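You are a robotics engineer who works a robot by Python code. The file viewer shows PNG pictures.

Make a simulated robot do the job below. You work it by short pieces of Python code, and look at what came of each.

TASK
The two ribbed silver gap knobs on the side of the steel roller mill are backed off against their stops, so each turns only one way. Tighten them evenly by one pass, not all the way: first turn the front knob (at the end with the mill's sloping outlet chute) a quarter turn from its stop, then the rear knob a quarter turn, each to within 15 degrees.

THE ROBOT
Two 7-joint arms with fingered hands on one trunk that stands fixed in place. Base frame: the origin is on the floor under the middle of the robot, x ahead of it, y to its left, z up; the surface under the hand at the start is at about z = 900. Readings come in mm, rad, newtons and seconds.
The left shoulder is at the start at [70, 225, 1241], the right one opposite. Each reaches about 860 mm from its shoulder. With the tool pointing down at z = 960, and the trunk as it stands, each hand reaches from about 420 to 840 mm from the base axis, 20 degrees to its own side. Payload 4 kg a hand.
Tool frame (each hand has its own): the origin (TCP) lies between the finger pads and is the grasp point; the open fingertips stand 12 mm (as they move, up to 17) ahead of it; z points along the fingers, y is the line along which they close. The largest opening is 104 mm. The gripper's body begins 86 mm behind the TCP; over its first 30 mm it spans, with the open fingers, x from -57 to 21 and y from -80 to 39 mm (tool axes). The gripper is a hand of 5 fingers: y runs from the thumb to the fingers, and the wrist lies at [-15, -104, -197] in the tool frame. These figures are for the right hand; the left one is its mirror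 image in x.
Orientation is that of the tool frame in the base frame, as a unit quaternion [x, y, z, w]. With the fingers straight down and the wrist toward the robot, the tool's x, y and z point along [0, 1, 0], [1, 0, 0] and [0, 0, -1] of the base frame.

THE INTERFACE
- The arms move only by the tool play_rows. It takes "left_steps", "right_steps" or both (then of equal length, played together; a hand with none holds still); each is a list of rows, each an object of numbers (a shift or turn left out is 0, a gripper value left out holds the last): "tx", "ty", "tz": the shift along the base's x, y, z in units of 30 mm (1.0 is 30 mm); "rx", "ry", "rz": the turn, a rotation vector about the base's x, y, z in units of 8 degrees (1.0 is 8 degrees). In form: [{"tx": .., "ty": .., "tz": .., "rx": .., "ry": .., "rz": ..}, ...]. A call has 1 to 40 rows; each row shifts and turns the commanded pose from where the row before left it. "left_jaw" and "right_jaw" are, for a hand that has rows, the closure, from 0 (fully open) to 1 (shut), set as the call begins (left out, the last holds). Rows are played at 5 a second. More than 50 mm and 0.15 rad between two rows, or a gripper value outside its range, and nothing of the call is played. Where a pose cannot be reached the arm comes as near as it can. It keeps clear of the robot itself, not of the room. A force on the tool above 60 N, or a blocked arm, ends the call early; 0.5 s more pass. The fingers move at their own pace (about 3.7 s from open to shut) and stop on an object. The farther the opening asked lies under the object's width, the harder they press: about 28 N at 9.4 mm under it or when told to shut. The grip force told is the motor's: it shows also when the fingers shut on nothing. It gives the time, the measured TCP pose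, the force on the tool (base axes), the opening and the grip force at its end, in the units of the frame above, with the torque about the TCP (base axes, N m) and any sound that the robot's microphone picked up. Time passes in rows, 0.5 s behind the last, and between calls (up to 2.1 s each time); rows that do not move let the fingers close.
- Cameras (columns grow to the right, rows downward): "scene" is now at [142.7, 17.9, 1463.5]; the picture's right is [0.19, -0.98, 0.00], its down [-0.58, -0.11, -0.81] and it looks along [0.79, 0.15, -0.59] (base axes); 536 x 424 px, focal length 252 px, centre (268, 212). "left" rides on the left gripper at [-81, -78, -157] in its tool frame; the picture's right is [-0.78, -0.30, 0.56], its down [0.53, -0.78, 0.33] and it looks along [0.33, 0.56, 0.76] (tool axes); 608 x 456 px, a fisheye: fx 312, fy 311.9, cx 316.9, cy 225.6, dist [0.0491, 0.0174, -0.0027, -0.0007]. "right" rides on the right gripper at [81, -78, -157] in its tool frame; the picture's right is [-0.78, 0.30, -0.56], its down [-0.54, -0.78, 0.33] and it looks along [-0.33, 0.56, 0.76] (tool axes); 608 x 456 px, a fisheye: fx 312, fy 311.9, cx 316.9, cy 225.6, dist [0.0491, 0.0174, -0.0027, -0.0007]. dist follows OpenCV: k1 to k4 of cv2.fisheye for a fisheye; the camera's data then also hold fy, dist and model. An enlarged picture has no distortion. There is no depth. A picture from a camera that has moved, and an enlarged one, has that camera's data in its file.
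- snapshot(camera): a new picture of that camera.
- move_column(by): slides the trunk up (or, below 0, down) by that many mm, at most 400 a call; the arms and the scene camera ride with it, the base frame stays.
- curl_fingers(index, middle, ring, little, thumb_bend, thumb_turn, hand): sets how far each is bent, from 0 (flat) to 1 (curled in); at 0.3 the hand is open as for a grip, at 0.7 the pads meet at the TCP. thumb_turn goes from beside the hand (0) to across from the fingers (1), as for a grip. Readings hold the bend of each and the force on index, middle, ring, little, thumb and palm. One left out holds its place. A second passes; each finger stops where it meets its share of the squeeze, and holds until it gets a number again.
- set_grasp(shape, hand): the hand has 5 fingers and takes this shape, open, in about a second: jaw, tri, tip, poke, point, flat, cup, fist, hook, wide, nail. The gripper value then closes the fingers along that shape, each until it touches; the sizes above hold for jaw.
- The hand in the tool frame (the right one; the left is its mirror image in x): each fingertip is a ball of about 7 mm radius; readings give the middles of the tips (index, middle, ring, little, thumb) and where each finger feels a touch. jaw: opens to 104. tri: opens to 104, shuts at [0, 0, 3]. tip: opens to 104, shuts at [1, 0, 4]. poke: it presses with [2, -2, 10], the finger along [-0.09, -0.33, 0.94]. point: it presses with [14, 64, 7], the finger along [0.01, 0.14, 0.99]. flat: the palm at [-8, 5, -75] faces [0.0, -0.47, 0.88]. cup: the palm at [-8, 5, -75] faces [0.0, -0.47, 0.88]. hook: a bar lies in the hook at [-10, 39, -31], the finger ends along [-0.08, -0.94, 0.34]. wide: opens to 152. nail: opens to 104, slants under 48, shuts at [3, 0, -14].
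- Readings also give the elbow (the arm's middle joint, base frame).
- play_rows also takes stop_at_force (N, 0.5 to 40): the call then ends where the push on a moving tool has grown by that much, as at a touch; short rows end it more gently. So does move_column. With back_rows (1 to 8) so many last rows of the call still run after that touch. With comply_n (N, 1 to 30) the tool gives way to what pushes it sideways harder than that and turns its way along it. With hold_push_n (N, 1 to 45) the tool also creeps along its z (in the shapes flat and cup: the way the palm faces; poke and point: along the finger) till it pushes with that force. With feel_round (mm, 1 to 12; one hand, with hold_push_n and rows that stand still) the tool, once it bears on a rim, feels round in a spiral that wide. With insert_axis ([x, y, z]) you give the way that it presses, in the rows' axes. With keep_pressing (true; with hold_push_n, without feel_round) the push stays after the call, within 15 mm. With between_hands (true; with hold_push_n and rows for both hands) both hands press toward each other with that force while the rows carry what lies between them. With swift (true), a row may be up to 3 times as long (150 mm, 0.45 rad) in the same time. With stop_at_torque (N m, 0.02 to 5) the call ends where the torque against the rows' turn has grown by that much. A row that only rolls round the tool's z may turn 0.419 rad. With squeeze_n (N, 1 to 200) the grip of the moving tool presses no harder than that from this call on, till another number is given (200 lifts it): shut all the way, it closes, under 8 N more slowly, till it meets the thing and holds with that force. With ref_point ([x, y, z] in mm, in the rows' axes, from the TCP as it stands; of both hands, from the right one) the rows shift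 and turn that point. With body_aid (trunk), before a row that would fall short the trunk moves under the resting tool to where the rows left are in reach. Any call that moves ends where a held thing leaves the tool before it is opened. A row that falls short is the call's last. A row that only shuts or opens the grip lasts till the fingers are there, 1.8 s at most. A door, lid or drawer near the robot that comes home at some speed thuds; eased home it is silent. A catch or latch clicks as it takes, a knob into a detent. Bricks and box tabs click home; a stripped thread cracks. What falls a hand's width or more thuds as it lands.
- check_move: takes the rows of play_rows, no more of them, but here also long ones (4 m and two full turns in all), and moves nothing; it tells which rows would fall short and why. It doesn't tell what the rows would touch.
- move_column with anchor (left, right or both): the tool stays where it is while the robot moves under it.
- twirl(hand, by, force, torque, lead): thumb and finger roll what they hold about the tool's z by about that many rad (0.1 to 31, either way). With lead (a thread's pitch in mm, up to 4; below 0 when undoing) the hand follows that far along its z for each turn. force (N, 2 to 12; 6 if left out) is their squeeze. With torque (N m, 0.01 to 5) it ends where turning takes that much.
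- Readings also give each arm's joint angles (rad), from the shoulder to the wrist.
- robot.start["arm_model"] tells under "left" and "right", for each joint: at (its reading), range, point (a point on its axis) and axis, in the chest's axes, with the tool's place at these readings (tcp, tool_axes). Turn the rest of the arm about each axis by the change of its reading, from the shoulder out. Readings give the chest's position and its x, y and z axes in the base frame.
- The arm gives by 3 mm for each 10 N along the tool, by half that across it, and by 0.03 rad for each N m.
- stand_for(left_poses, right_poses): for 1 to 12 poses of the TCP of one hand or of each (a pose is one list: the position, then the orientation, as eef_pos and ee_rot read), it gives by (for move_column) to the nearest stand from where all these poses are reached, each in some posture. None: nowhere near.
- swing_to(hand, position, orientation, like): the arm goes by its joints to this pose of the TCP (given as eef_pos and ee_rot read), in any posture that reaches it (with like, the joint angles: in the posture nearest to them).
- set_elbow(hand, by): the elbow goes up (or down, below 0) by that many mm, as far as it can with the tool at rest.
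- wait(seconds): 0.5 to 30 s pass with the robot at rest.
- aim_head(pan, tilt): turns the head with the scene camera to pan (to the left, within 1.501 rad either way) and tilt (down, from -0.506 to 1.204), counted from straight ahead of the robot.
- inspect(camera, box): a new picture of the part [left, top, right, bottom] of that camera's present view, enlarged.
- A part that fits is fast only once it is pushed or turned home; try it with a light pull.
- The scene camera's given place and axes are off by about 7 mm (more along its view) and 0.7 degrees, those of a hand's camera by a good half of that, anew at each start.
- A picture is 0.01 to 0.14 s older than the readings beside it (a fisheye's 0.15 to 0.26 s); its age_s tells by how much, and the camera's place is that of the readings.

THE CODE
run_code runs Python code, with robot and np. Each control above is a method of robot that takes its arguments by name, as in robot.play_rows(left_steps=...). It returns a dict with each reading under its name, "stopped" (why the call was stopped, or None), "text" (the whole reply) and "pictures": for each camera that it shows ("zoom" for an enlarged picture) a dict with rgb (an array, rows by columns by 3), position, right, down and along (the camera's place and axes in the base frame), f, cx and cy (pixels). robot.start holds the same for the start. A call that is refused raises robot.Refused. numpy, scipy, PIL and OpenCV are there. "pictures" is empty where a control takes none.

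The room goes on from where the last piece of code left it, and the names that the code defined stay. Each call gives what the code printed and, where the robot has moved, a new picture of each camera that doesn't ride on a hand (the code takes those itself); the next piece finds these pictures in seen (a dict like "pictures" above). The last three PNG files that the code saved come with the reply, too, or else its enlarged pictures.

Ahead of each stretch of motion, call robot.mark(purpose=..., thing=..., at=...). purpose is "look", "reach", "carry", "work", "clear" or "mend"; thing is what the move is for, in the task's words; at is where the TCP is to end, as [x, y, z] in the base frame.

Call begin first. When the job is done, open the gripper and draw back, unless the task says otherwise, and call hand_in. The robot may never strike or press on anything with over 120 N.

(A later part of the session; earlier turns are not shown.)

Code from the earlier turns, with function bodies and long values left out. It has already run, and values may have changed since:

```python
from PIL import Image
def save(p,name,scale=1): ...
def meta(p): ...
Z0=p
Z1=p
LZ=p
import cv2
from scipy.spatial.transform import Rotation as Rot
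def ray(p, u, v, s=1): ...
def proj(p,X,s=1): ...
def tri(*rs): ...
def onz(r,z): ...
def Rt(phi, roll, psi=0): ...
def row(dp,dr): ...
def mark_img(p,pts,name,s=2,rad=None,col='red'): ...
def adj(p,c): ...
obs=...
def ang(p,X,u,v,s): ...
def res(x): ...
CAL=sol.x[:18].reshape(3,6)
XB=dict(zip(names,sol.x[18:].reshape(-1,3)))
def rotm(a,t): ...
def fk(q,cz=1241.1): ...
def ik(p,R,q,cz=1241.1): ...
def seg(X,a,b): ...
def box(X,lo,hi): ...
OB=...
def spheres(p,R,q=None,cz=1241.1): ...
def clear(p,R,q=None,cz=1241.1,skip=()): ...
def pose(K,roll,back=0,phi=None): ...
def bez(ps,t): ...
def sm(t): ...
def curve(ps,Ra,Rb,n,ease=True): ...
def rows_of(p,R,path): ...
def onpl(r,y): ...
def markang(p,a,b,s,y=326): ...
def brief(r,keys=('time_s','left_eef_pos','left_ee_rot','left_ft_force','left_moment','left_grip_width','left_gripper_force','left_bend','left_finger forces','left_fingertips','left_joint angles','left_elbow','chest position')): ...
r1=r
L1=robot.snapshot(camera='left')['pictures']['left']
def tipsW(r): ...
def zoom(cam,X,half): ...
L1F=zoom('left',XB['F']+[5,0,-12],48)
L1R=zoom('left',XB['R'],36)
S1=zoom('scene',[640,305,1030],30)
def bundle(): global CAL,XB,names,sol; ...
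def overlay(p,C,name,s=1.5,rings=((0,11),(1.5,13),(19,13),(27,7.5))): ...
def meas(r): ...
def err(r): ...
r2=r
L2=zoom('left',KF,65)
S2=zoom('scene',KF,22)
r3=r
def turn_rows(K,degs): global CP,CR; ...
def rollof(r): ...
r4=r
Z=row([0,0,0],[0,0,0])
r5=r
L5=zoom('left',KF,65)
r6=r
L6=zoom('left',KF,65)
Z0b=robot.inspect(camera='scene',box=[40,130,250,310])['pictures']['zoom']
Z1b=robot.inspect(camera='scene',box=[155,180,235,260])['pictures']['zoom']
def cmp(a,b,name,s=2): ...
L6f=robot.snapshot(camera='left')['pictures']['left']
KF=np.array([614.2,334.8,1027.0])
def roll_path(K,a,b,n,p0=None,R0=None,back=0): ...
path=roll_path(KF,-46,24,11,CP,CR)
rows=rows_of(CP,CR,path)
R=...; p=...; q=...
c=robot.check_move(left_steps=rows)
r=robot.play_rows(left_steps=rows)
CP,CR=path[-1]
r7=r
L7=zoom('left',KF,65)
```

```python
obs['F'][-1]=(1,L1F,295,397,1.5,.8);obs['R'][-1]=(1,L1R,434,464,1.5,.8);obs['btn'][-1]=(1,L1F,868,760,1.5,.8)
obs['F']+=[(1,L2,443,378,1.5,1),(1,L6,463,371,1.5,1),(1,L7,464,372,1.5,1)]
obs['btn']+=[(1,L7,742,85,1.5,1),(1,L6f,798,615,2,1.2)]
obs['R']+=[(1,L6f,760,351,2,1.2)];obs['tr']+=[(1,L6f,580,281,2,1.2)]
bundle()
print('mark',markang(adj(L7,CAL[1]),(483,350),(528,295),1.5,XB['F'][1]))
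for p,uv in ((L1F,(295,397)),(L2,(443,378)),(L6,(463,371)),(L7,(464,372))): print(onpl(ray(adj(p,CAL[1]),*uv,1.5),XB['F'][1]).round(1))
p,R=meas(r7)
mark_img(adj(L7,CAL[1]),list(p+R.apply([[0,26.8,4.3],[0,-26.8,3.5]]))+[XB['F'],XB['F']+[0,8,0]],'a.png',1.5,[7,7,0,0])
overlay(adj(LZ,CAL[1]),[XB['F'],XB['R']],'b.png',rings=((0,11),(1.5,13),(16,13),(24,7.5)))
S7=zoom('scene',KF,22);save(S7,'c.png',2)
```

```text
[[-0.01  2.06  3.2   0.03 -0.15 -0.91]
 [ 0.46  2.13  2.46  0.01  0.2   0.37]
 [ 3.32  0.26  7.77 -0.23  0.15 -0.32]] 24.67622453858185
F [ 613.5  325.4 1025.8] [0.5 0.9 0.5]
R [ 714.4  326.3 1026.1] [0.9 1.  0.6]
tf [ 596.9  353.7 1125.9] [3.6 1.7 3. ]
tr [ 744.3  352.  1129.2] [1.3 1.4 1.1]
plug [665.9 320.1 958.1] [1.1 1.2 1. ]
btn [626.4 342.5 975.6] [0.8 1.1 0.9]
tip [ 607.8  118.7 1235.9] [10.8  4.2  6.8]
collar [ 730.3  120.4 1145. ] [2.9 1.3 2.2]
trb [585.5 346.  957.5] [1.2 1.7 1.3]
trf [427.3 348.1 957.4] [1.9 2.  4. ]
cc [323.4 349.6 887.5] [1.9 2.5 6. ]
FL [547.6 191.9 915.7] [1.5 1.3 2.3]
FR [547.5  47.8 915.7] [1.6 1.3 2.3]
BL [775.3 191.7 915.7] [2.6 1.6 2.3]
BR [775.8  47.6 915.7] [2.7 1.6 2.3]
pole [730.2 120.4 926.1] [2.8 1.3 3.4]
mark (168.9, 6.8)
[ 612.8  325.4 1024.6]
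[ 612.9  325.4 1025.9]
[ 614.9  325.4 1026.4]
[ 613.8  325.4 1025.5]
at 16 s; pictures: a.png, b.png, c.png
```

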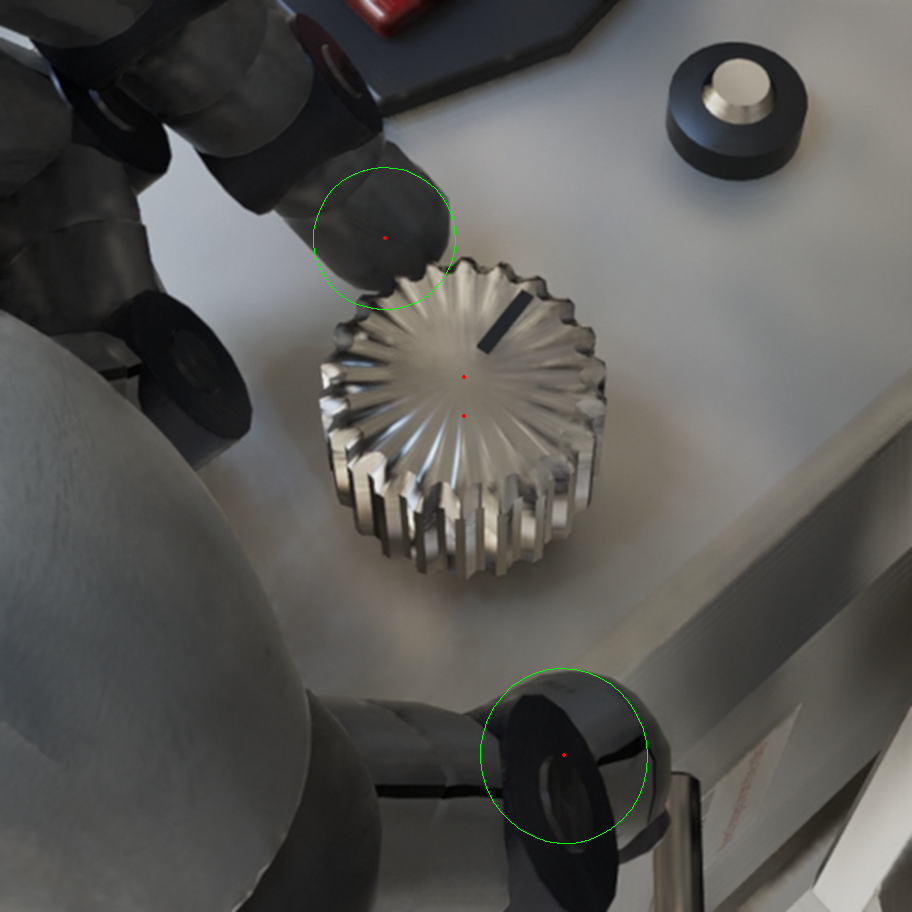

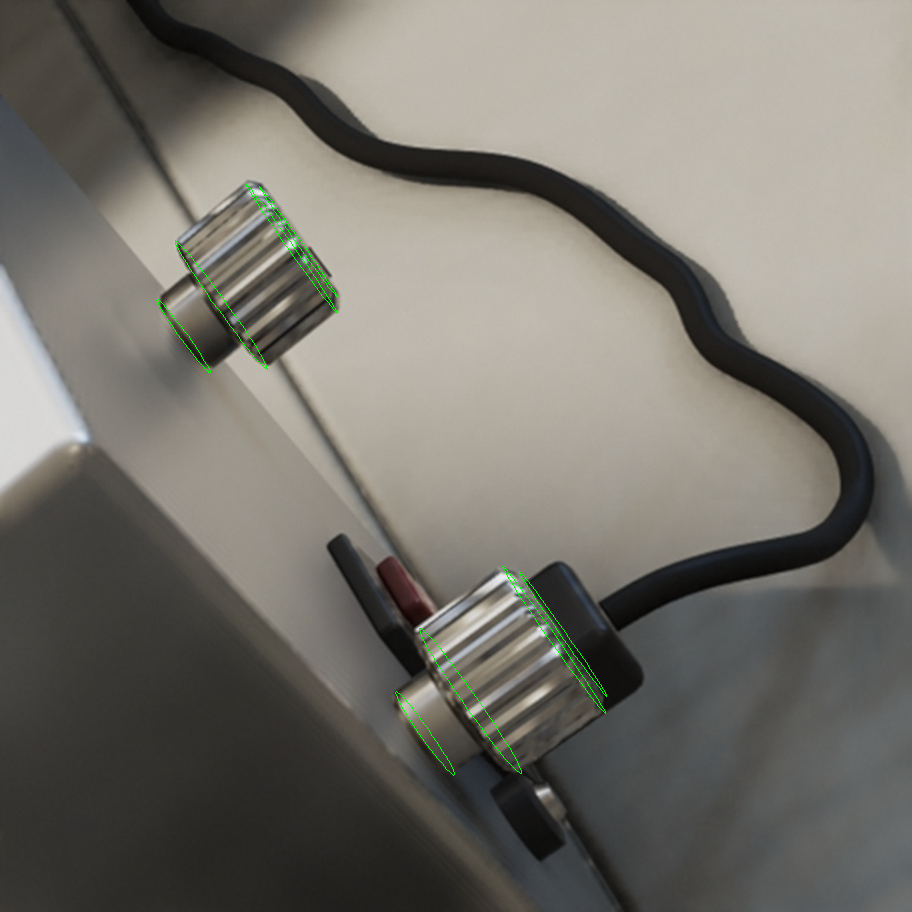

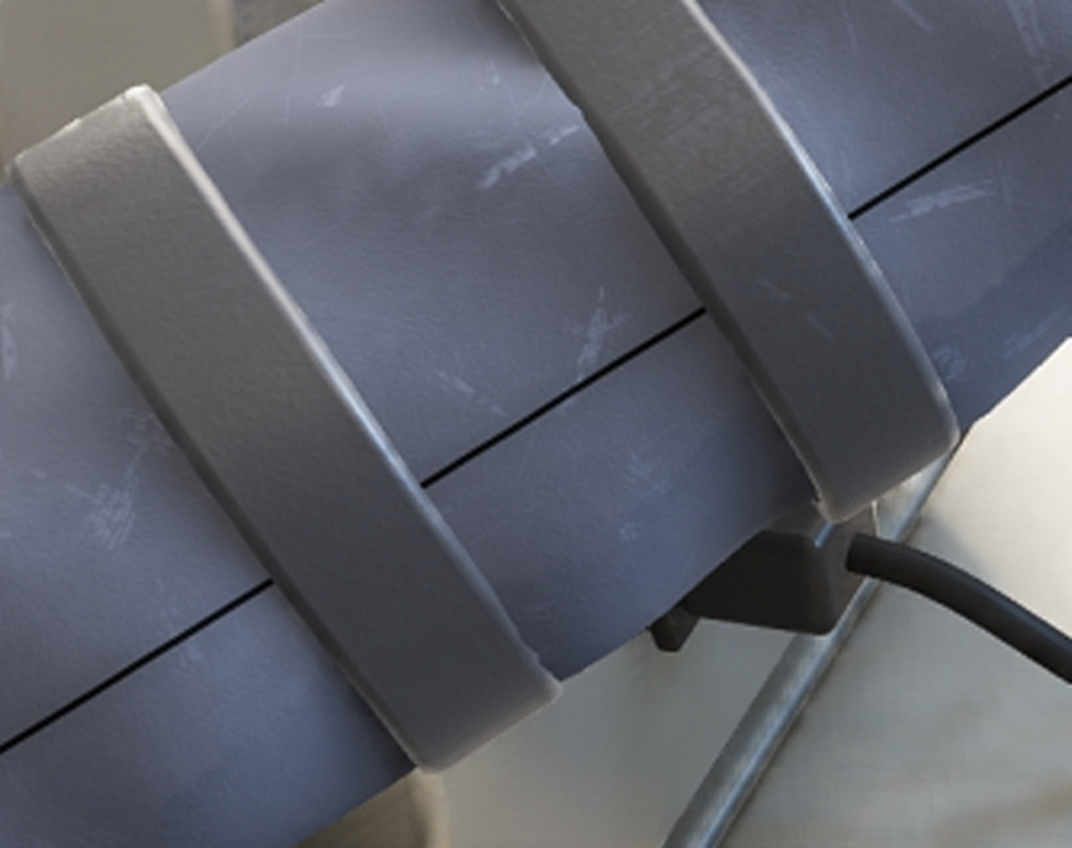

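```python
KF=np.array([613.5,334.0,1025.8]);KR=np.array([714.2,334.7,1026.0]);GP=np.array([-0.3,0,4.0])
CP=CP+np.array([-3.4,3.1,0.9]);CR=CR*(meas(r6)[1].inv()*Rt(35,-46));err(r7)
pg,Rg=pose(KF,24)
r=robot.play_rows(left_steps=rows_of(CP,CR,curve([CP,pg],CR,Rg,2)));CP,CR=pg,Rg;err(r);r8=r
L8=zoom('left',KF,65);mark_img(adj(L8,CAL[1]),list(tipsW(r)[[0,4]])+[KF,KF-[0,8.5,0]],'a.png',1.5,[7,7,0,0])
if np.linalg.norm(meas(r)[0]-CP)<2.3:
    r=robot.play_rows(left_steps=[Z]*5,left_jaw=1.0,squeeze_n=6);brief(r);err(r);r9=r
    L9=zoom('left',KF,65);mark_img(adj(L9,CAL[1]),list(tipsW(r)[[0,4]])+[KF,KF-[0,8.5,0]],'b.png',1.5,[7,7,0,0])
```

```text
meas-cmd [-0.6 -0.5  0.3] [ 0.06  0.2  -0.16] pinch mid [ 609.9  337.4 1028.5]
meas-cmd [ 1.1 -0.2  0.9] [ 0.23  0.21 -0.06] pinch mid [ 614.3  334.1 1027. ]
stopped: None
  time_s: 19.4
  left_eef_pos: [615.5, 330.9, 1028.8]
  left_ee_rot: [0.681, 0.545, 0.188, -0.452]
  left_ft_force: [0.0, -0.1, -0.1]
  left_mean force: [-0.27, 0.62, -0.01]
  left_moment: [-0.04, 0.02, -0.02]
  left_grip_width: 23.3
  left_gripper_force: 6.4
  left_shape: tip
  left_bend: [0.62, 1.0, 1.0, 1.0, 0.62, 1.0]
  left_finger forces: [4.9, 0.0, 0.0, 0.1, 5.2, 0.1]
  left_fingertips: [[0.3, 17.1, 3.0], [7.8, -3.5, -59.1], [24.1, -5.7, -65.4], [37.3, -6.1, -70.0], [0.0, -18.3, 3.4]]
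  left_touch: [[0.3, 13.1, 3.8], -, -, -, [-1.2, -12.1, 3.7]]
  left_joint angles: [1.082, 0.499, -0.96, 1.449, 0.195, -1.93, -0.068]
  left_elbow: [339.1, 368.3, 1112.4]
  left joints allow a turn about the tool's z of: [1.571, -1.92]
  chest position: [1.4, 0.3, 1240.3]
meas-cmd [1.  0.  0.7] [0.15 0.24 0.07] pinch mid [ 614.2  333.6 1027.5]
at 19 s; pictures: scene, a.png, b.png
```

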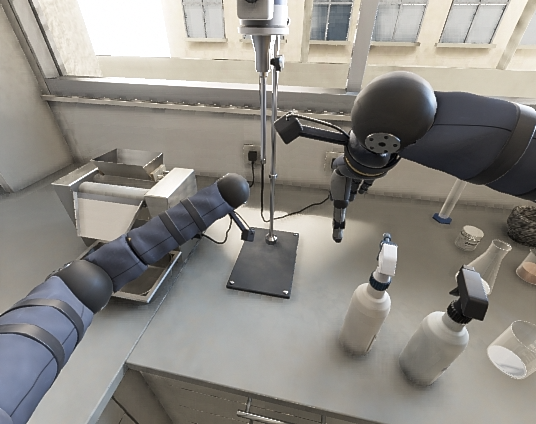

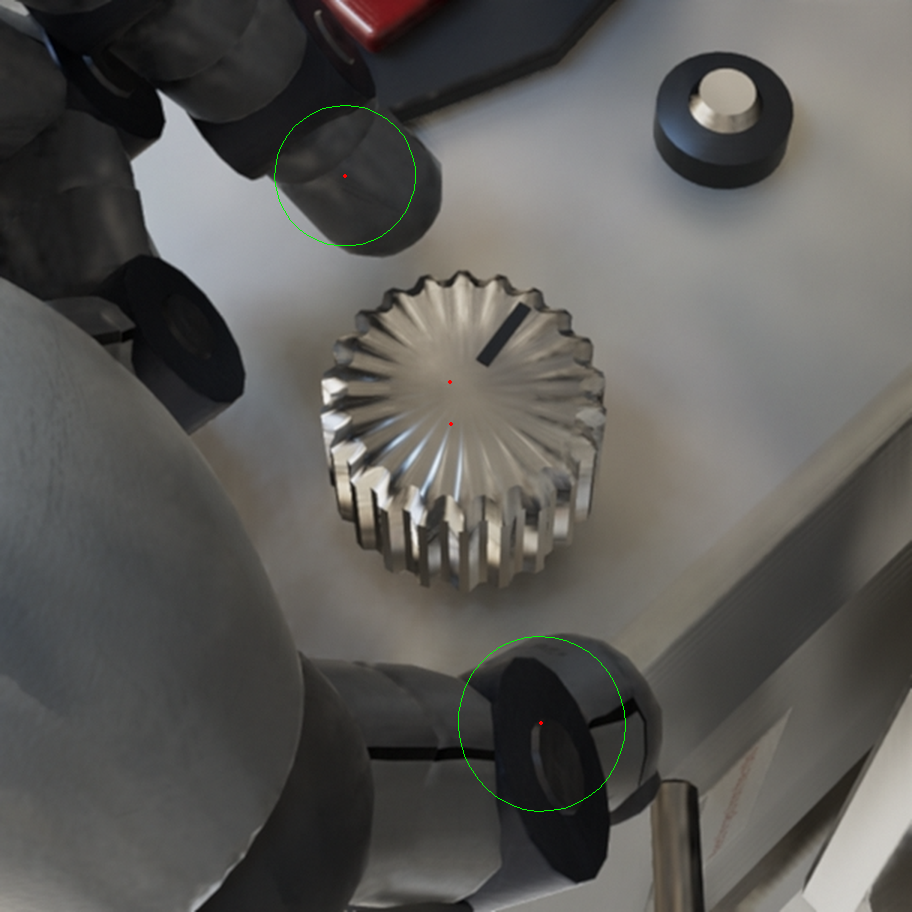

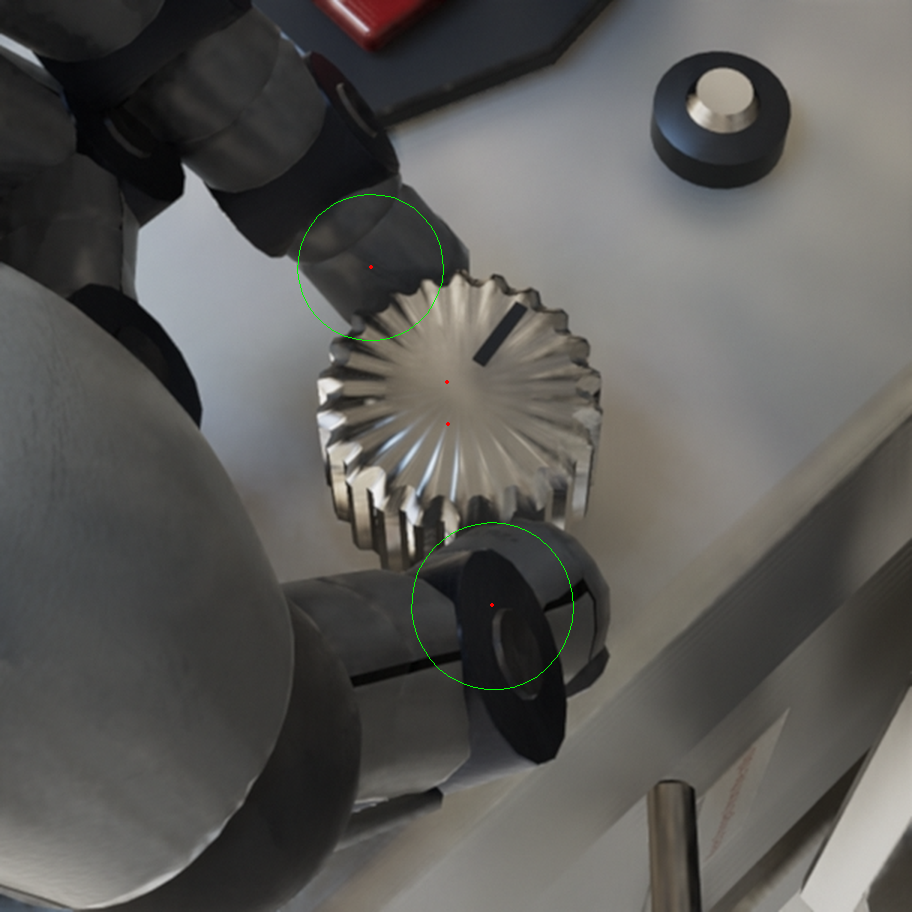

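```python
def face(p,C,name=None,N=400,Rr=16):
    # rectified view of the knob face as seen from outside (right=+x, up=+z)
    g=(np.arange(N)-N/2+.5)*2*Rr/N;xx,zz=np.meshgrid(g,-g)
    d=np.stack([C[0]+xx,C[1]+0*xx,C[2]+zz],-1)-np.array(p['position'])
    w=d@np.array(p['along']);u=p['cx']+p['f']*(d@np.array(p['right']))/w;v=p['cy']+p['f']*(d@np.array(p['down']))/w
    im=cv2.remap(np.asarray(p['rgb']).astype(np.uint8),u.astype(np.float32),v.astype(np.float32),cv2.INTER_CUBIC)
    G=im.mean(2).astype(np.float32);s=N/(2*Rr);best=(-1e9,)
    k=int(5*s);a,b=np.meshgrid(np.arange(-k,k+1)/s,-np.arange(-k,k+1)/s)
    for th in np.arange(0,360,1.):
        e=np.array([np.sin(np.radians(th)),np.cos(np.radians(th))]);l=a*e[0]+b*e[1];t=a*e[1]-b*e[0]
        i=(abs(l)<3.4)&(abs(t)<.65);o=(abs(l)<3.4)&(abs(t)>.8)&(abs(t)<1.8)|((abs(l)>3.7)&(abs(l)<4.6)&(abs(t)<1.8))
        Fm=cv2.filter2D(np.log(G+10),-1,(o/o.sum()-i/i.sum()).astype(np.float32));m=np.hypot(xx-6.7*e[0],zz-6.7*e[1])<2.8
        if Fm[m].max()>best[0]: j=np.where(m,Fm,-9).argmax();best=(round(float(Fm[m].max()),2),th,np.round([xx.flat[j]-6.7*e[0],zz.flat[j]-6.7*e[1]],1))
    if name: Image.fromarray(im).save(name)
    return best
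print('start',face(adj(L1F,CAL[1]),XB['F']),face(adj(L2,CAL[1]),XB['F']),'rear',face(adj(L1R,CAL[1]),XB['R']),'now',face(adj(L9,CAL[1]),XB['F']))
robot.mark(purpose='work',thing='front gap knob',at=pose(KF,-55)[0].round(1).tolist())
path=roll_path(KF,24,-16,9)
r=robot.play_rows(left_steps=rows_of(CP,CR,path),stop_at_torque=0.3);CP,CR=path[-1];brief(r);err(r);r10=r;print(rollof(r))
L10=zoom('left',KF,65);save(L10,'a.png',1.5);print(face(adj(L10,CAL[1]),XB['F'],'b.png'))
```

```text
start (0.57, np.float64(178.0), array([-0.8, -0.8])) (0.59, np.float64(178.0), array([-0.8,  0.7])) rear (0.61, np.float64(179.0), array([-1.8, -0.4])) now (0.93, np.float64(167.0), array([-1.1, -0.1]))
stopped: None
  time_s: 21.6
  left_eef_pos: [613.4, 331.6, 1028.1]
  left_ee_rot: [0.576, 0.666, 0.41, -0.237]
  left_ft_force: [-1.6, 1.6, 0.2]
  left_moment: [0.0, 0.05, 0.03]
  left_grip_width: 22.5
  left_gripper_force: 5.8
  left_shape: tip
  left_bend: [0.62, 1.0, 1.0, 1.0, 0.62, 1.0]
  left_finger forces: [4.7, 0.0, 0.1, 0.0, 6.0, 0.0]
  left_fingertips: [[0.3, 17.1, 3.0], [7.8, -3.5, -59.1], [25.2, -4.3, -66.3], [37.3, -6.1, -70.0], [0.0, -18.3, 3.4]]
  left_touch: [[-0.9, 12.1, 3.7], -, -, -, [0.2, -13.3, 3.4]]
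  left_joint angles: [0.866, 0.661, -1.016, 1.803, -0.257, -1.73, 0.466]
  left_elbow: [283.9, 414.7, 1074.7]
  left joints allow a turn about the tool's z of: [3.316, -2.793]
  chest position: [-0.4, 0.5, 1242.2]
meas-cmd [ 0.6  0.7 -0.1] [0.03 0.14 0.  ] pinch mid [ 613.3  334.3 1026.3]
[  0.  -15.9  -0. ]
(0.6, np.float64(39.0), array([2., 2.]))
at 22 s; pictures: scene, a.png, b.png
```

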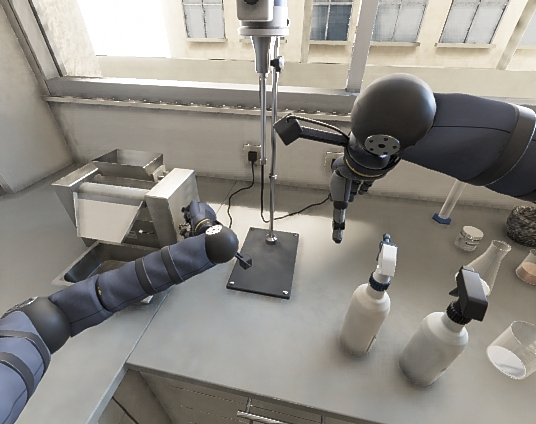

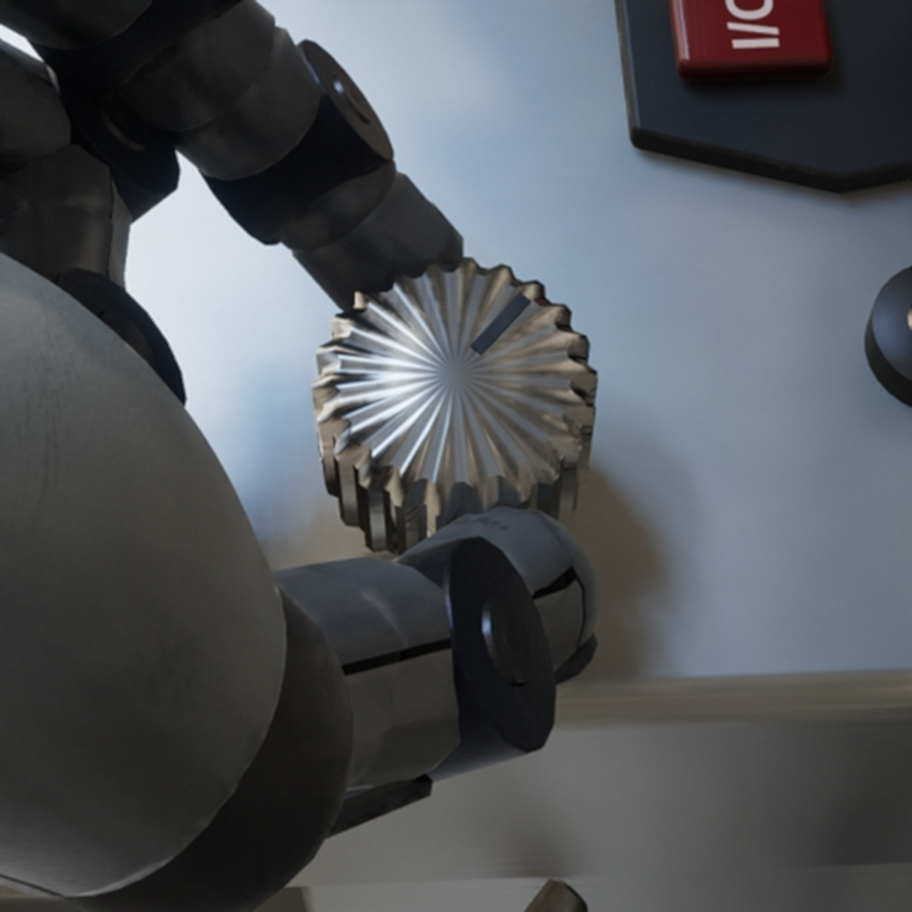

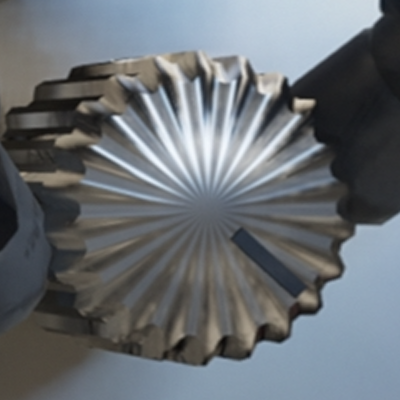

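```python
print(markang(adj(L10,CAL[1]),(476,349),(526,297),1.5,XB['F'][1]))
path=roll_path(KF,-16,-60,9)
r=robot.play_rows(left_steps=rows_of(CP,CR,path),stop_at_torque=0.3);CP,CR=path[-1];brief(r);err(r);r11=r;print(rollof(r))
L11=zoom('left',KF,65);save(L11,'a.png',1.5);print(face(adj(L11,CAL[1]),XB['F'],'b.png'))
```

```text
(133.2, 7.0)
stopped: None
  time_s: 24.0
  left_eef_pos: [611.6, 329.8, 1027.1]
  left_ee_rot: [0.38, 0.705, 0.598, 0.03]
  left_ft_force: [0.6, 1.6, -0.1]
  left_moment: [-0.02, 0.01, 0.02]
  left_grip_width: 22.5
  left_gripper_force: 5.8
  left_shape: tip
  left_bend: [0.62, 1.0, 1.0, 1.0, 0.62, 1.0]
  left_finger forces: [5.0, 0.1, 0.0, 0.1, 5.5, 0.0]
  left_fingertips: [[-0.2, 17.2, 3.5], [7.8, -3.5, -59.1], [25.2, -4.3, -66.3], [37.3, -6.1, -70.0], [0.0, -18.3, 3.4]]
  left_touch: [[0.3, 12.1, 3.1], -, -, -, [0.8, -12.1, 2.8]]
  left_joint angles: [0.698, 0.658, -1.15, 1.695, -0.967, -1.691, 1.182]
  left_elbow: [250.8, 414.0, 1040.4]
  left joints allow a turn about the tool's z of: [4.538, -2.269]
  chest position: [-0.3, 0.7, 1241.7]
meas-cmd [ 0.3 -1.1  0. ] [ 0.27 -0.   -0.  ] pinch mid [ 613.1  332.6 1025.6]
[  0.2 -60.   -0.1]
(0.71, np.float64(92.0), array([1.3, 0. ]))
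at 24 s; pictures: scene, a.png, b.png
```

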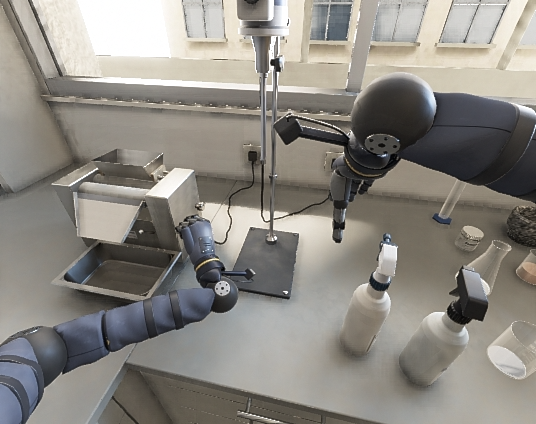

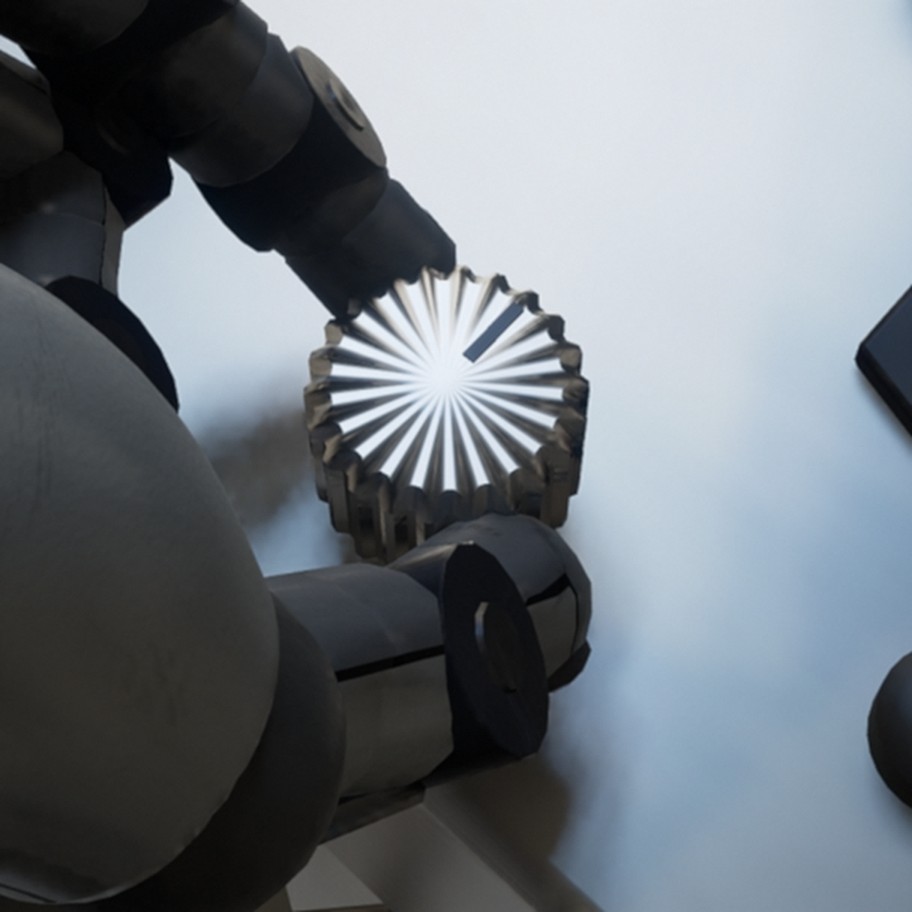

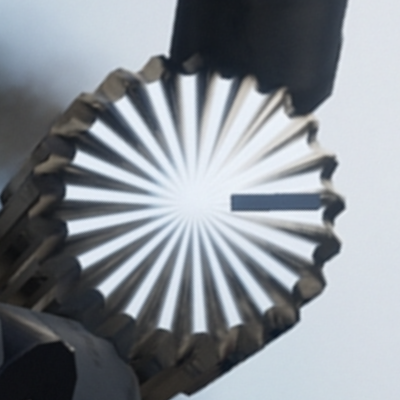

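```python
robot.mark(purpose='clear',thing='front gap knob',at=pose(KF,-55,28)[0].round(1).tolist())
r=robot.play_rows(left_steps=[Z],left_jaw=0.58);brief(r);err(r);r12=r
L12=zoom('left',KF,65);save(L12,'a.png',1.5);print(face(adj(L12,CAL[1]),XB['F'],'b.png'))
OB['pole']=lambda X:seg(X,[730,120.5,900],[730,120.5,1700])-np.where(abs(X[:,2]-1145)<25,13,9)
FS=np.array([[0,28,4,7.5],[0,-28,3.5,8],[0,-32,-12,10],[0,-34,-32,10],[-1,36,-12,8],[-3,42,-32,9],[10,22,-20,9],[27,18,-24,9],[42,12,-34,9]],float)
def cyl(X,c): 
    a=np.hypot(X[:,0]-c[0],X[:,2]-c[2])-13;b=c[1]-X[:,1];return np.hypot(np.maximum(a,0),np.maximum(b,0))+np.minimum(np.maximum(a,b),0)
def fclear(p,R):
    X=p+R.apply(FS[:,:3]);return [round(float((f-FS[:,3]).min()),1) for f in(cyl(X,XB['F']),cyl(X,XB['R']),box(X,[650,342,985],[680,352,1010]),349.5-X[:,1])]
def ramp(t,a,b): return sm(float(np.clip((t-a)/(b-a),0,1)))
PH2=38;n=24;path=[]
for i in range(1,n+1):
    t=i/n
    roll=-60+89*(0.5*sm(t)+0.5*t)
    path.append(pose(KF+(KR-KF)*ramp(t,.12,.62),roll,29*(ramp(t,0,.2)-ramp(t,.53,.78)),35+(PH2-35)*ramp(t,.1,.6)))
q=np.array(r['left_joint angles'])
for p,R in path:
    q,e=ik(p,R,q);print(p.round(),q.round(2),clear(p,R,q,skip=('mill',)),fclear(p,R))
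rows=rows_of(CP,CR,path)
turn=[pose(KR,a,0,PH2) for a in np.linspace(29,-67,13)[1:]]
for p,R in turn:
    q,e=ik(p,R,q);print(p.round(),q.round(2),clear(p,R,q,skip=('mill',)),fclear(p,R))
print(robot.check_move(left_steps=rows_of(CP,CR,path+turn))['text'])
```

```text
stopped: None
  time_s: 25.7
  left_eef_pos: [612.0, 329.7, 1027.5]
  left_ee_rot: [0.38, 0.705, 0.598, 0.03]
  left_ft_force: [-0.7, -0.3, -0.4]
  left_mean force: [0.02, 0.66, -0.29]
  left_moment: [0.0, 0.03, 0.0]
  left_grip_width: 43.6
  left_gripper_force: 0.0
  left_shape: tip
  left_bend: [0.53, 0.93, 0.96, 0.97, 0.54, 1.0]
  left_finger forces: [0.0, 0.0, 0.1, 0.0, 0.0, 0.0]
  left_fingertips: [[0.0, 29.1, 4.0], [8.5, -4.3, -47.5], [24.4, -6.3, -56.7], [36.2, -9.8, -62.1], [-0.3, -29.2, 3.2]]
  left_joint angles: [0.7, 0.656, -1.15, 1.695, -0.967, -1.693, 1.182]
  left_elbow: [253.4, 410.0, 1039.6]
  left joints allow a turn about the tool's z of: [4.538, -2.269]
  chest position: [-0.3, 0.4, 1241.7]
meas-cmd [ 0.7 -1.2  0.4] [ 0.27 -0.   -0.  ] pinch mid [ 613.9  332.6 1026.4]
(0.71, np.float64(91.0), array([2.3, 1.4]))
[ 611.  328. 1027.] [ 0.7   0.66 -1.14  1.71 -0.93 -1.69  1.14] (27, 'plate', 'cam') [7.0, 68.9, 39.1, 11.0]
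[ 611.  320. 1027.] [ 0.71  0.65 -1.14  1.73 -0.9  -1.69  1.09] (30, 'plate', 'cam') [7.2, 67.8, 40.5, 18.6]
[ 612.  311. 1027.] [ 0.72  0.63 -1.14  1.74 -0.87 -1.7   1.03] (34, 'plate', 'cam') [10.9, 67.3, 43.6, 27.6]
[ 614.  304. 1027.] [ 0.74  0.61 -1.13  1.75 -0.82 -1.7   0.97] (38, 'plate', 'cam') [14.8, 65.1, 45.8, 34.6]
[ 620.  302. 1028.] [ 0.76  0.6  -1.12  1.75 -0.76 -1.69  0.91] (44, 'plate', 'cam') [14.8, 58.8, 44.7, 36.7]
[ 629.  302. 1028.] [ 0.78  0.6  -1.1   1.73 -0.69 -1.67  0.86] (50, 'plate', 'cam') [13.3, 49.5, 43.0, 36.6]
[ 639.  302. 1028.] [ 0.81  0.58 -1.08  1.71 -0.61 -1.64  0.8 ] (57, 'plate', 'cam') [12.9, 38.8, 40.6, 36.5]
[ 651.  302. 1028.] [ 0.84  0.57 -1.06  1.67 -0.54 -1.62  0.73] (65, 'plate', 'cam') [14.2, 27.7, 34.4, 36.5]
[ 664.  302. 1028.] [ 0.88  0.54 -1.05  1.62 -0.46 -1.6   0.66] (67, 'plug', 'hand') [18.6, 18.3, 30.1, 36.4]
[ 677.  302. 1028.] [ 0.91  0.52 -1.03  1.56 -0.38 -1.58  0.59] (65, 'plug', 'hand') [25.9, 13.4, 29.1, 36.3]
[ 689.  303. 1028.] [ 0.95  0.49 -1.01  1.5  -0.3  -1.56  0.52] (67, 'plug', 'hand') [33.8, 13.1, 29.3, 36.2]
[ 699.  303. 1029.] [ 0.99  0.46 -1.    1.43 -0.23 -1.55  0.45] (69, 'plug', 'hand') [41.1, 13.1, 29.7, 36.1]
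[ 707.  303. 1029.] [ 1.03  0.43 -0.99  1.35 -0.17 -1.55  0.38] (60, 'shaft', 'wrist') [47.6, 14.4, 30.1, 35.9]
[ 712.  306. 1029.] [ 1.06  0.41 -0.98  1.29 -0.11 -1.55  0.3 ] (50, 'shaft', 'wrist') [50.8, 14.1, 28.1, 32.6]
[ 714.  312. 1029.] [ 1.09  0.4  -0.97  1.23 -0.05 -1.55  0.23] (44, 'shaft', 'wrist') [50.5, 11.0, 23.9, 26.6]
[ 714.  319. 1029.] [ 1.12  0.39 -0.96  1.18  0.   -1.56  0.16] (41, 'shaft', 'wrist') [49.3, 7.8, 19.5, 19.5]
[ 715.  326. 1029.] [ 1.15  0.37 -0.95  1.12  0.05 -1.57  0.09] (42, 'shaft', 'wrist') [49.2, 7.2, 16.8, 12.8]
[ 715.  331. 1029.] [ 1.17  0.36 -0.95  1.06  0.09 -1.58  0.03] (44, 'shaft', 'wrist') [50.2, 7.2, 16.5, 8.2]
[ 715.  332. 1029.] [ 1.2   0.33 -0.95  0.99  0.12 -1.59 -0.03] (46, 'shaft', 'wrist') [51.7, 7.2, 17.9, 7.0]
[ 715.  332. 1029.] [ 1.23  0.3  -0.95  0.92  0.14 -1.59 -0.08] (47, 'pole', 'wrist') [53.2, 7.2, 19.5, 7.0]
[ 715.  332. 1029.] [ 1.25  0.27 -0.95  0.84  0.16 -1.59 -0.13] (40, 'pole', 'wrist') [54.7, 7.1, 21.0, 7.0]
[ 715.  332. 1028.] [ 1.28  0.24 -0.95  0.76  0.18 -1.59 -0.17] (35, 'pole', 'wrist') [55.5, 7.1, 22.4, 7.0]
[ 715.  332. 1028.] [ 1.3   0.21 -0.95  0.69  0.19 -1.59 -0.21] (30, 'pole', 'wrist') [56.2, 7.1, 23.6, 7.0]
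[ 716.  332. 1028.] [ 1.33  0.18 -0.95  0.62  0.2  -1.58 -0.24] (27, 'pole', 'wrist') [56.8, 7.1, 24.5, 7.0]
[ 715.  332. 1029.] [ 1.25  0.28 -0.95  0.85  0.16 -1.59 -0.12] (42, 'pole', 'wrist') [54.5, 7.1, 20.8, 7.0]
[ 715.  332. 1029.] [ 1.19  0.34 -0.96  1.02  0.11 -1.58 -0.  ] (45, 'shaft', 'wrist') [50.9, 7.2, 17.0, 7.0]
[ 714.  332. 1029.] [ 1.13  0.4  -0.96  1.16  0.04 -1.55  0.12] (47, 'shaft', 'wrist') [48.0, 7.2, 13.4, 7.0]
[ 714.  332. 1029.] [ 1.08  0.44 -0.97  1.26 -0.04 -1.52  0.24] (57, 'shaft', 'wrist') [45.9, 7.2, 10.0, 7.0]
[ 714.  332. 1029.] [ 1.03  0.48 -0.98  1.34 -0.14 -1.49  0.37] (61, 'plug', 'hand') [44.6, 7.2, 7.0, 7.0]
[ 713.  332. 1029.] [ 0.99  0.51 -0.99  1.39 -0.25 -1.45  0.5 ] (56, 'plug', 'hand') [42.7, 7.2, 5.0, 7.0]
[ 713.  332. 1028.] [ 0.94  0.52 -1.01  1.42 -0.38 -1.43  0.65] (50, 'plug', 'hand') [41.1, 7.2, 4.3, 7.0]
[ 713.  332. 1028.] [ 0.91  0.53 -1.03  1.43 -0.51 -1.41  0.79] (45, 'plug', 'hand') [40.7, 7.2, 5.3, 7.0]
[ 712.  332. 1028.] [ 0.87  0.53 -1.04  1.42 -0.65 -1.4   0.95] (39, 'plug', 'hand') [41.5, 7.2, 7.3, 7.0]
[ 712.  332. 1028.] [ 0.85  0.52 -1.06  1.38 -0.78 -1.41  1.11] (33, 'plug', 'hand') [43.6, 7.2, 9.8, 7.0]
[ 712.  332. 1027.] [ 0.83  0.5  -1.08  1.32 -0.92 -1.43  1.27] (28, 'plug', 'hand') [46.6, 7.2, 11.7, 7.0]
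[ 712.  332. 1027.] [ 0.82  0.47 -1.1   1.23 -1.04 -1.46  1.44] (21, 'plate', 'cam') [40.8, 7.2, 13.3, 7.0]
every row is in reach
left fingertips at the last pose, as now bent (base frame): [[726.0, 334.0, 1053.0], [677.0, 298.0, 1038.0], [659.0, 301.0, 1043.0], [647.0, 304.0, 1045.0], [702.0, 333.0, 1000.0]]
at 26 s; pictures: scene, a.png, b.png
```

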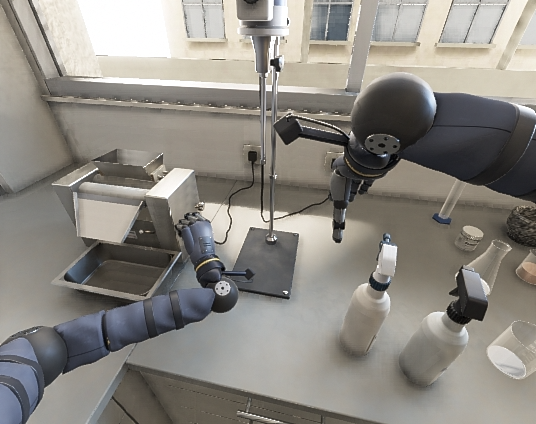

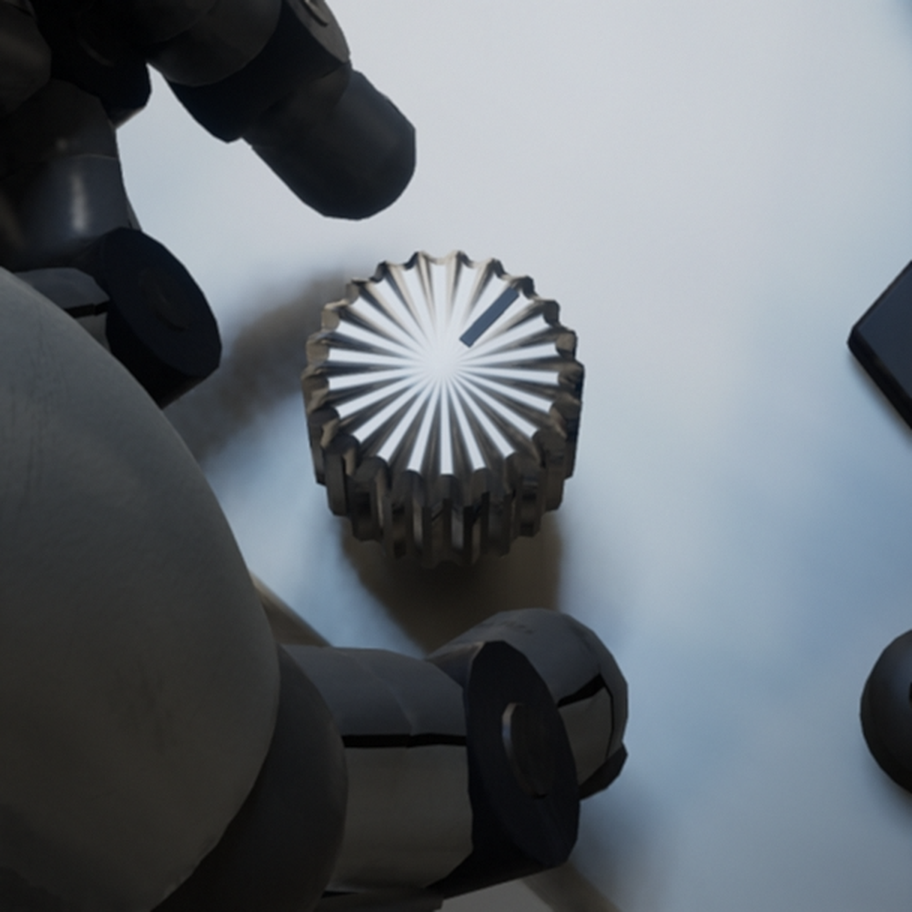

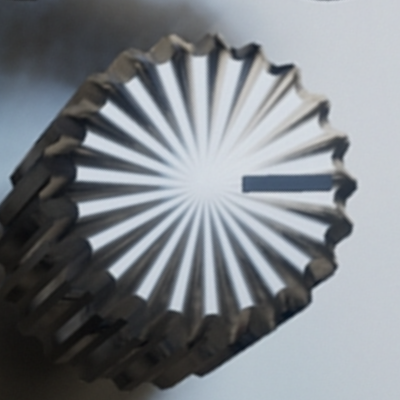

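```python
def tray_(p,rr,u,v,s,ci):
    o,d=ray(adj(p,CAL[ci]),u,v,s);P,R=meas(rr);return R.inv().apply(o-P),R.inv().apply(d)
for nm,a,b,xs in(('little',(435,510),(358,385),(50,54)),('ring',(495,425),(437,277),(34,38)),('middle',(578,368),(555,207),(17,20))):
    for x in xs:
        o,d=tray_(S1,r1,*a,2,0);X=o+d*(x-o[0])/d[0];o,d=tray_(S2,r2,*b,2,0);Y=o+d*(x-o[0])/d[0]
        print(nm,X.round(1),Y.round(1),'wall gap at 35/38',[round(349.8-(KR[1]+Rt(ph,0).apply(X-GP)[1]+8.5*np.cos(np.radians(ph))),1) for ph in(35,38)])
print(tri(ray(adj(L10,CAL[1]),684,66,1.5),ray(adj(L1F,CAL[1]),852,303,1.5),ray(adj(L9,CAL[1]),372,38,1.5)))
for uv in((795,567),(823,590),(805,608),(779,587)): print(onpl(ray(adj(L1,CAL[1]),*uv,2),342).round(1))
```

```text
little [ 50.   11.  -39.1] [ 50.   12.8 -37.6] wall gap at 35/38 [np.float64(14.6), np.float64(11.4)]
little [ 54.   12.7 -46.1] [ 54.   14.6 -45.8] wall gap at 35/38 [np.float64(18.1), np.float64(14.5)]
ring [ 34.   23.1 -28.8] [ 34.   23.8 -24.7] wall gap at 35/38 [np.float64(15.4), np.float64(13.2)]
ring [ 38.   24.5 -35.7] [ 38.   25.4 -32.6] wall gap at 35/38 [np.float64(18.7), np.float64(16.1)]
middle [ 17.   32.2 -26.2] [ 17.   32.3 -22.4] wall gap at 35/38 [np.float64(23.0), np.float64(21.6)]
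middle [ 20.   33.2 -31.1] [ 20.   33.3 -28. ] wall gap at 35/38 [np.float64(25.3), np.float64(23.6)]
(array([657.5, 342.9, 998.2]), [1.0, 0.4, 1.0])
[668.2 342.  996.8]
[667.3 342.  982.1]
[656.3 342.  983.4]
[656.8 342.  996.7]
at 26 s; pictures: none, as the robot has not moved
```

```python
PHI=PH2
robot.mark(purpose='reach',thing='rear gap knob',at=path[-1][0].round(1).tolist())
r=robot.play_rows(left_steps=rows);CP,CR=path[-1];brief(r);err(r);r13=r;print(rollof(r))
L13=zoom('left',KR,65);mark_img(adj(L13,CAL[1]),list(tipsW(r)[[0,4]])+[KR,XB['R']],'a.png',1.5,[7,7,0,0]);print(face(adj(L13,CAL[1]),XB['R'],'b.png'))
save(robot.snapshot(camera='right')['pictures']['right'],'c.png',1.5)
```

```text
stopped: None
  time_s: 30.9
  left_eef_pos: [715.4, 330.6, 1028.6]
  left_ee_rot: [0.693, 0.538, 0.14, -0.46]
  left_ft_force: [-0.5, -0.3, 0.1]
  left_moment: [-0.01, -0.02, 0.03]
  left_grip_width: 43.6
  left_gripper_force: 0.1
  left_shape: tip
  left_bend: [0.53, 0.93, 0.95, 0.96, 0.54, 1.0]
  left_finger forces: [0.0, 0.1, 0.0, 0.0, 0.0, 0.0]
  left_fingertips: [[0.0, 29.1, 4.0], [8.5, -4.3, -47.5], [25.1, -6.9, -55.9], [35.7, -8.3, -62.3], [-0.3, -29.2, 3.2]]
  left_joint angles: [1.321, 0.175, -0.935, 0.613, 0.187, -1.58, -0.248]
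  left_elbow: [391.2, 264.7, 1175.0]
  left joints allow a turn about the tool's z of: [0.175, -1.047]
  chest position: [-0.1, 0.0, 1242.0]
meas-cmd [-0.1 -1.1  0.2] [-0.01  0.11  0.08] pinch mid [ 714.2  333.3 1026.6]
[-0.  29.1  0.1]
(1.2, np.float64(181.0), array([ 0.8, -0.5]))
at 31 s; pictures: scene, a.png, b.png, c.png
```

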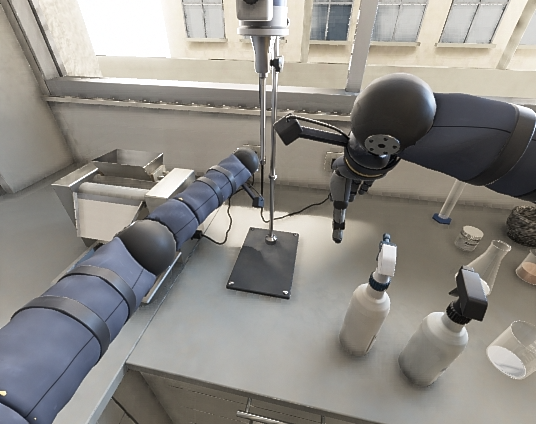

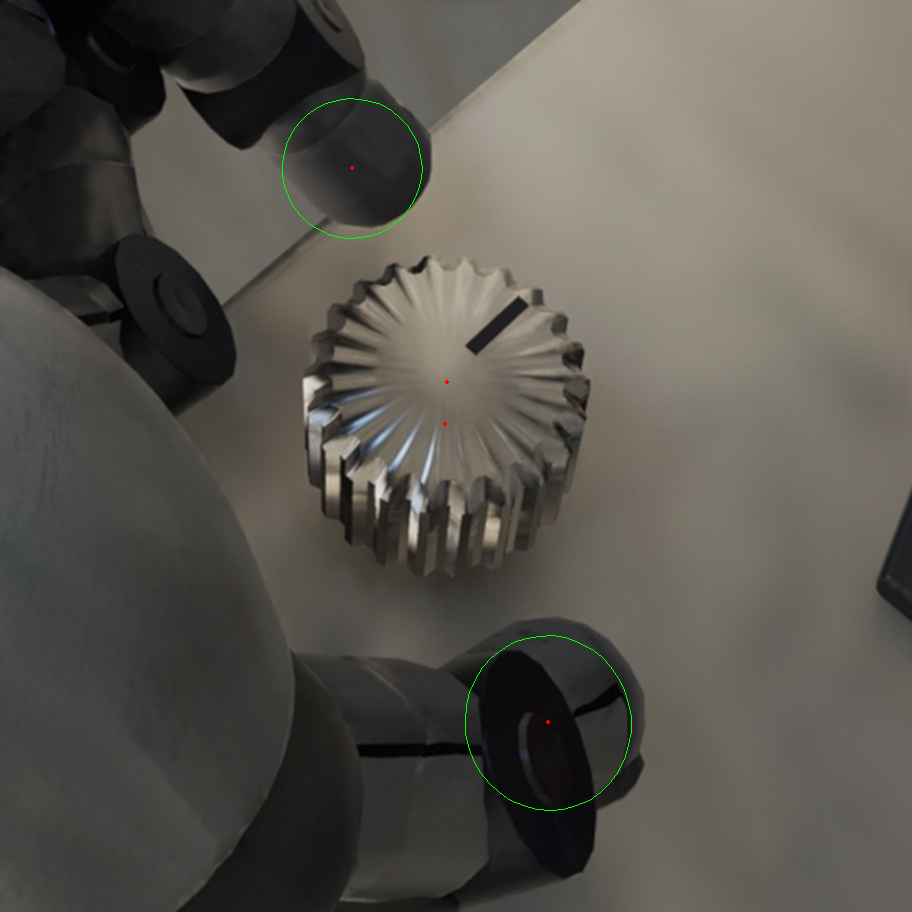

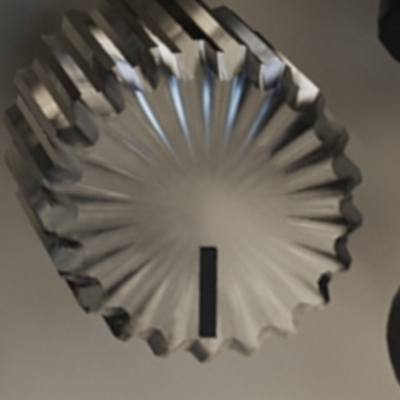

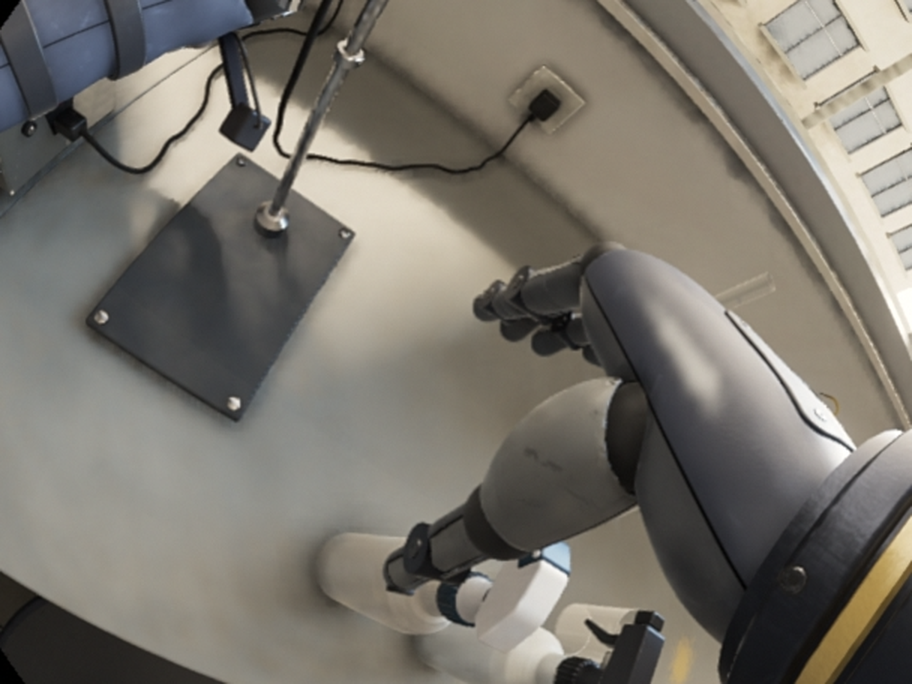

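```python
r=robot.play_rows(left_steps=[Z]*5,left_jaw=1.0,squeeze_n=6);brief(r);err(r);r14=r
ff=r['left_finger forces']
if ff[0]>3 and ff[4]>3:
    robot.mark(purpose='work',thing='rear gap knob',at=pose(KR,-66)[0].round(1).tolist())
    path=roll_path(KR,29,11,5)
    r=robot.play_rows(left_steps=rows_of(CP,CR,path),stop_at_torque=0.12);CP,CR=path[-1];brief(r);err(r);r15=r;print(rollof(r))
L15=zoom('left',KR,65);save(L15,'a.png',1.5);print(face(adj(L15,CAL[1]),XB['R'],'b.png'))
```

```text
stopped: None
  time_s: 33.3
  left_eef_pos: [715.9, 330.4, 1028.3]
  left_ee_rot: [0.693, 0.538, 0.14, -0.46]
  left_ft_force: [-0.6, -0.7, 1.1]
  left_mean force: [0.02, -0.07, -0.01]
  left_moment: [-0.02, -0.01, -0.01]
  left_grip_width: 19.8
  left_gripper_force: 6.1
  left_shape: tip
  left_bend: [0.62, 1.0, 1.0, 1.0, 0.61, 1.0]
  left_finger forces: [5.8, 0.1, 0.1, 0.0, 5.5, 0.0]
  left_fingertips: [[-0.7, 16.9, 4.1], [8.8, -2.3, -56.8], [25.5, -6.1, -65.4], [37.0, -7.0, -70.5], [-0.7, -19.5, 3.4]]
  left_touch: [[-0.9, 11.6, 4.2], -, -, -, [-0.8, -12.9, 2.2]]
  left_joint angles: [1.319, 0.176, -0.935, 0.618, 0.187, -1.58, -0.246]
  left_elbow: [386.9, 268.1, 1169.0]
  left joints allow a turn about the tool's z of: [0.175, -1.047]
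  chest position: [-0.1, 0.4, 1242.0]
meas-cmd [ 0.4 -1.3 -0.1] [-0.01  0.11  0.08] pinch mid [ 713.4  332.9 1026.4]
stopped: None
  time_s: 34.6
  left_eef_pos: [715.6, 330.3, 1028.8]
  left_ee_rot: [0.664, 0.601, 0.248, -0.369]
  left_ft_force: [0.2, -0.4, -1.8]
  left_moment: [-0.01, -0.03, -0.02]
  left_grip_width: 19.6
  left_gripper_force: 5.5
  left_shape: tip
  left_bend: [0.62, 1.0, 1.0, 1.0, 0.61, 1.0]
  left_finger forces: [5.8, 0.1, 0.0, 0.0, 5.6, 0.0]
  left_fingertips: [[-0.7, 16.9, 4.1], [9.3, -1.8, -58.1], [24.7, -4.7, -66.4], [38.1, -5.0, -71.8], [-0.7, -19.5, 3.4]]
  left_touch: [[0.3, 11.2, 3.8], -, -, -, [-0.4, -13.7, 3.1]]
  left_joint angles: [1.175, 0.358, -0.958, 1.059, 0.096, -1.573, 0.03]
  left_elbow: [366.2, 322.4, 1130.4]
  left joints allow a turn about the tool's z of: [0.873, -1.222]
  chest position: [-0.1, 0.6, 1242.4]
meas-cmd [ 0.9 -1.4  0.2] [-0.03  0.07 -0.29] pinch mid [ 713.8  332.8 1026.2]
[ 0.  11.1 -0.3]
(1.16, np.float64(166.0), array([ 0.4, -1. ]))
at 35 s; pictures: scene, a.png, b.png
```

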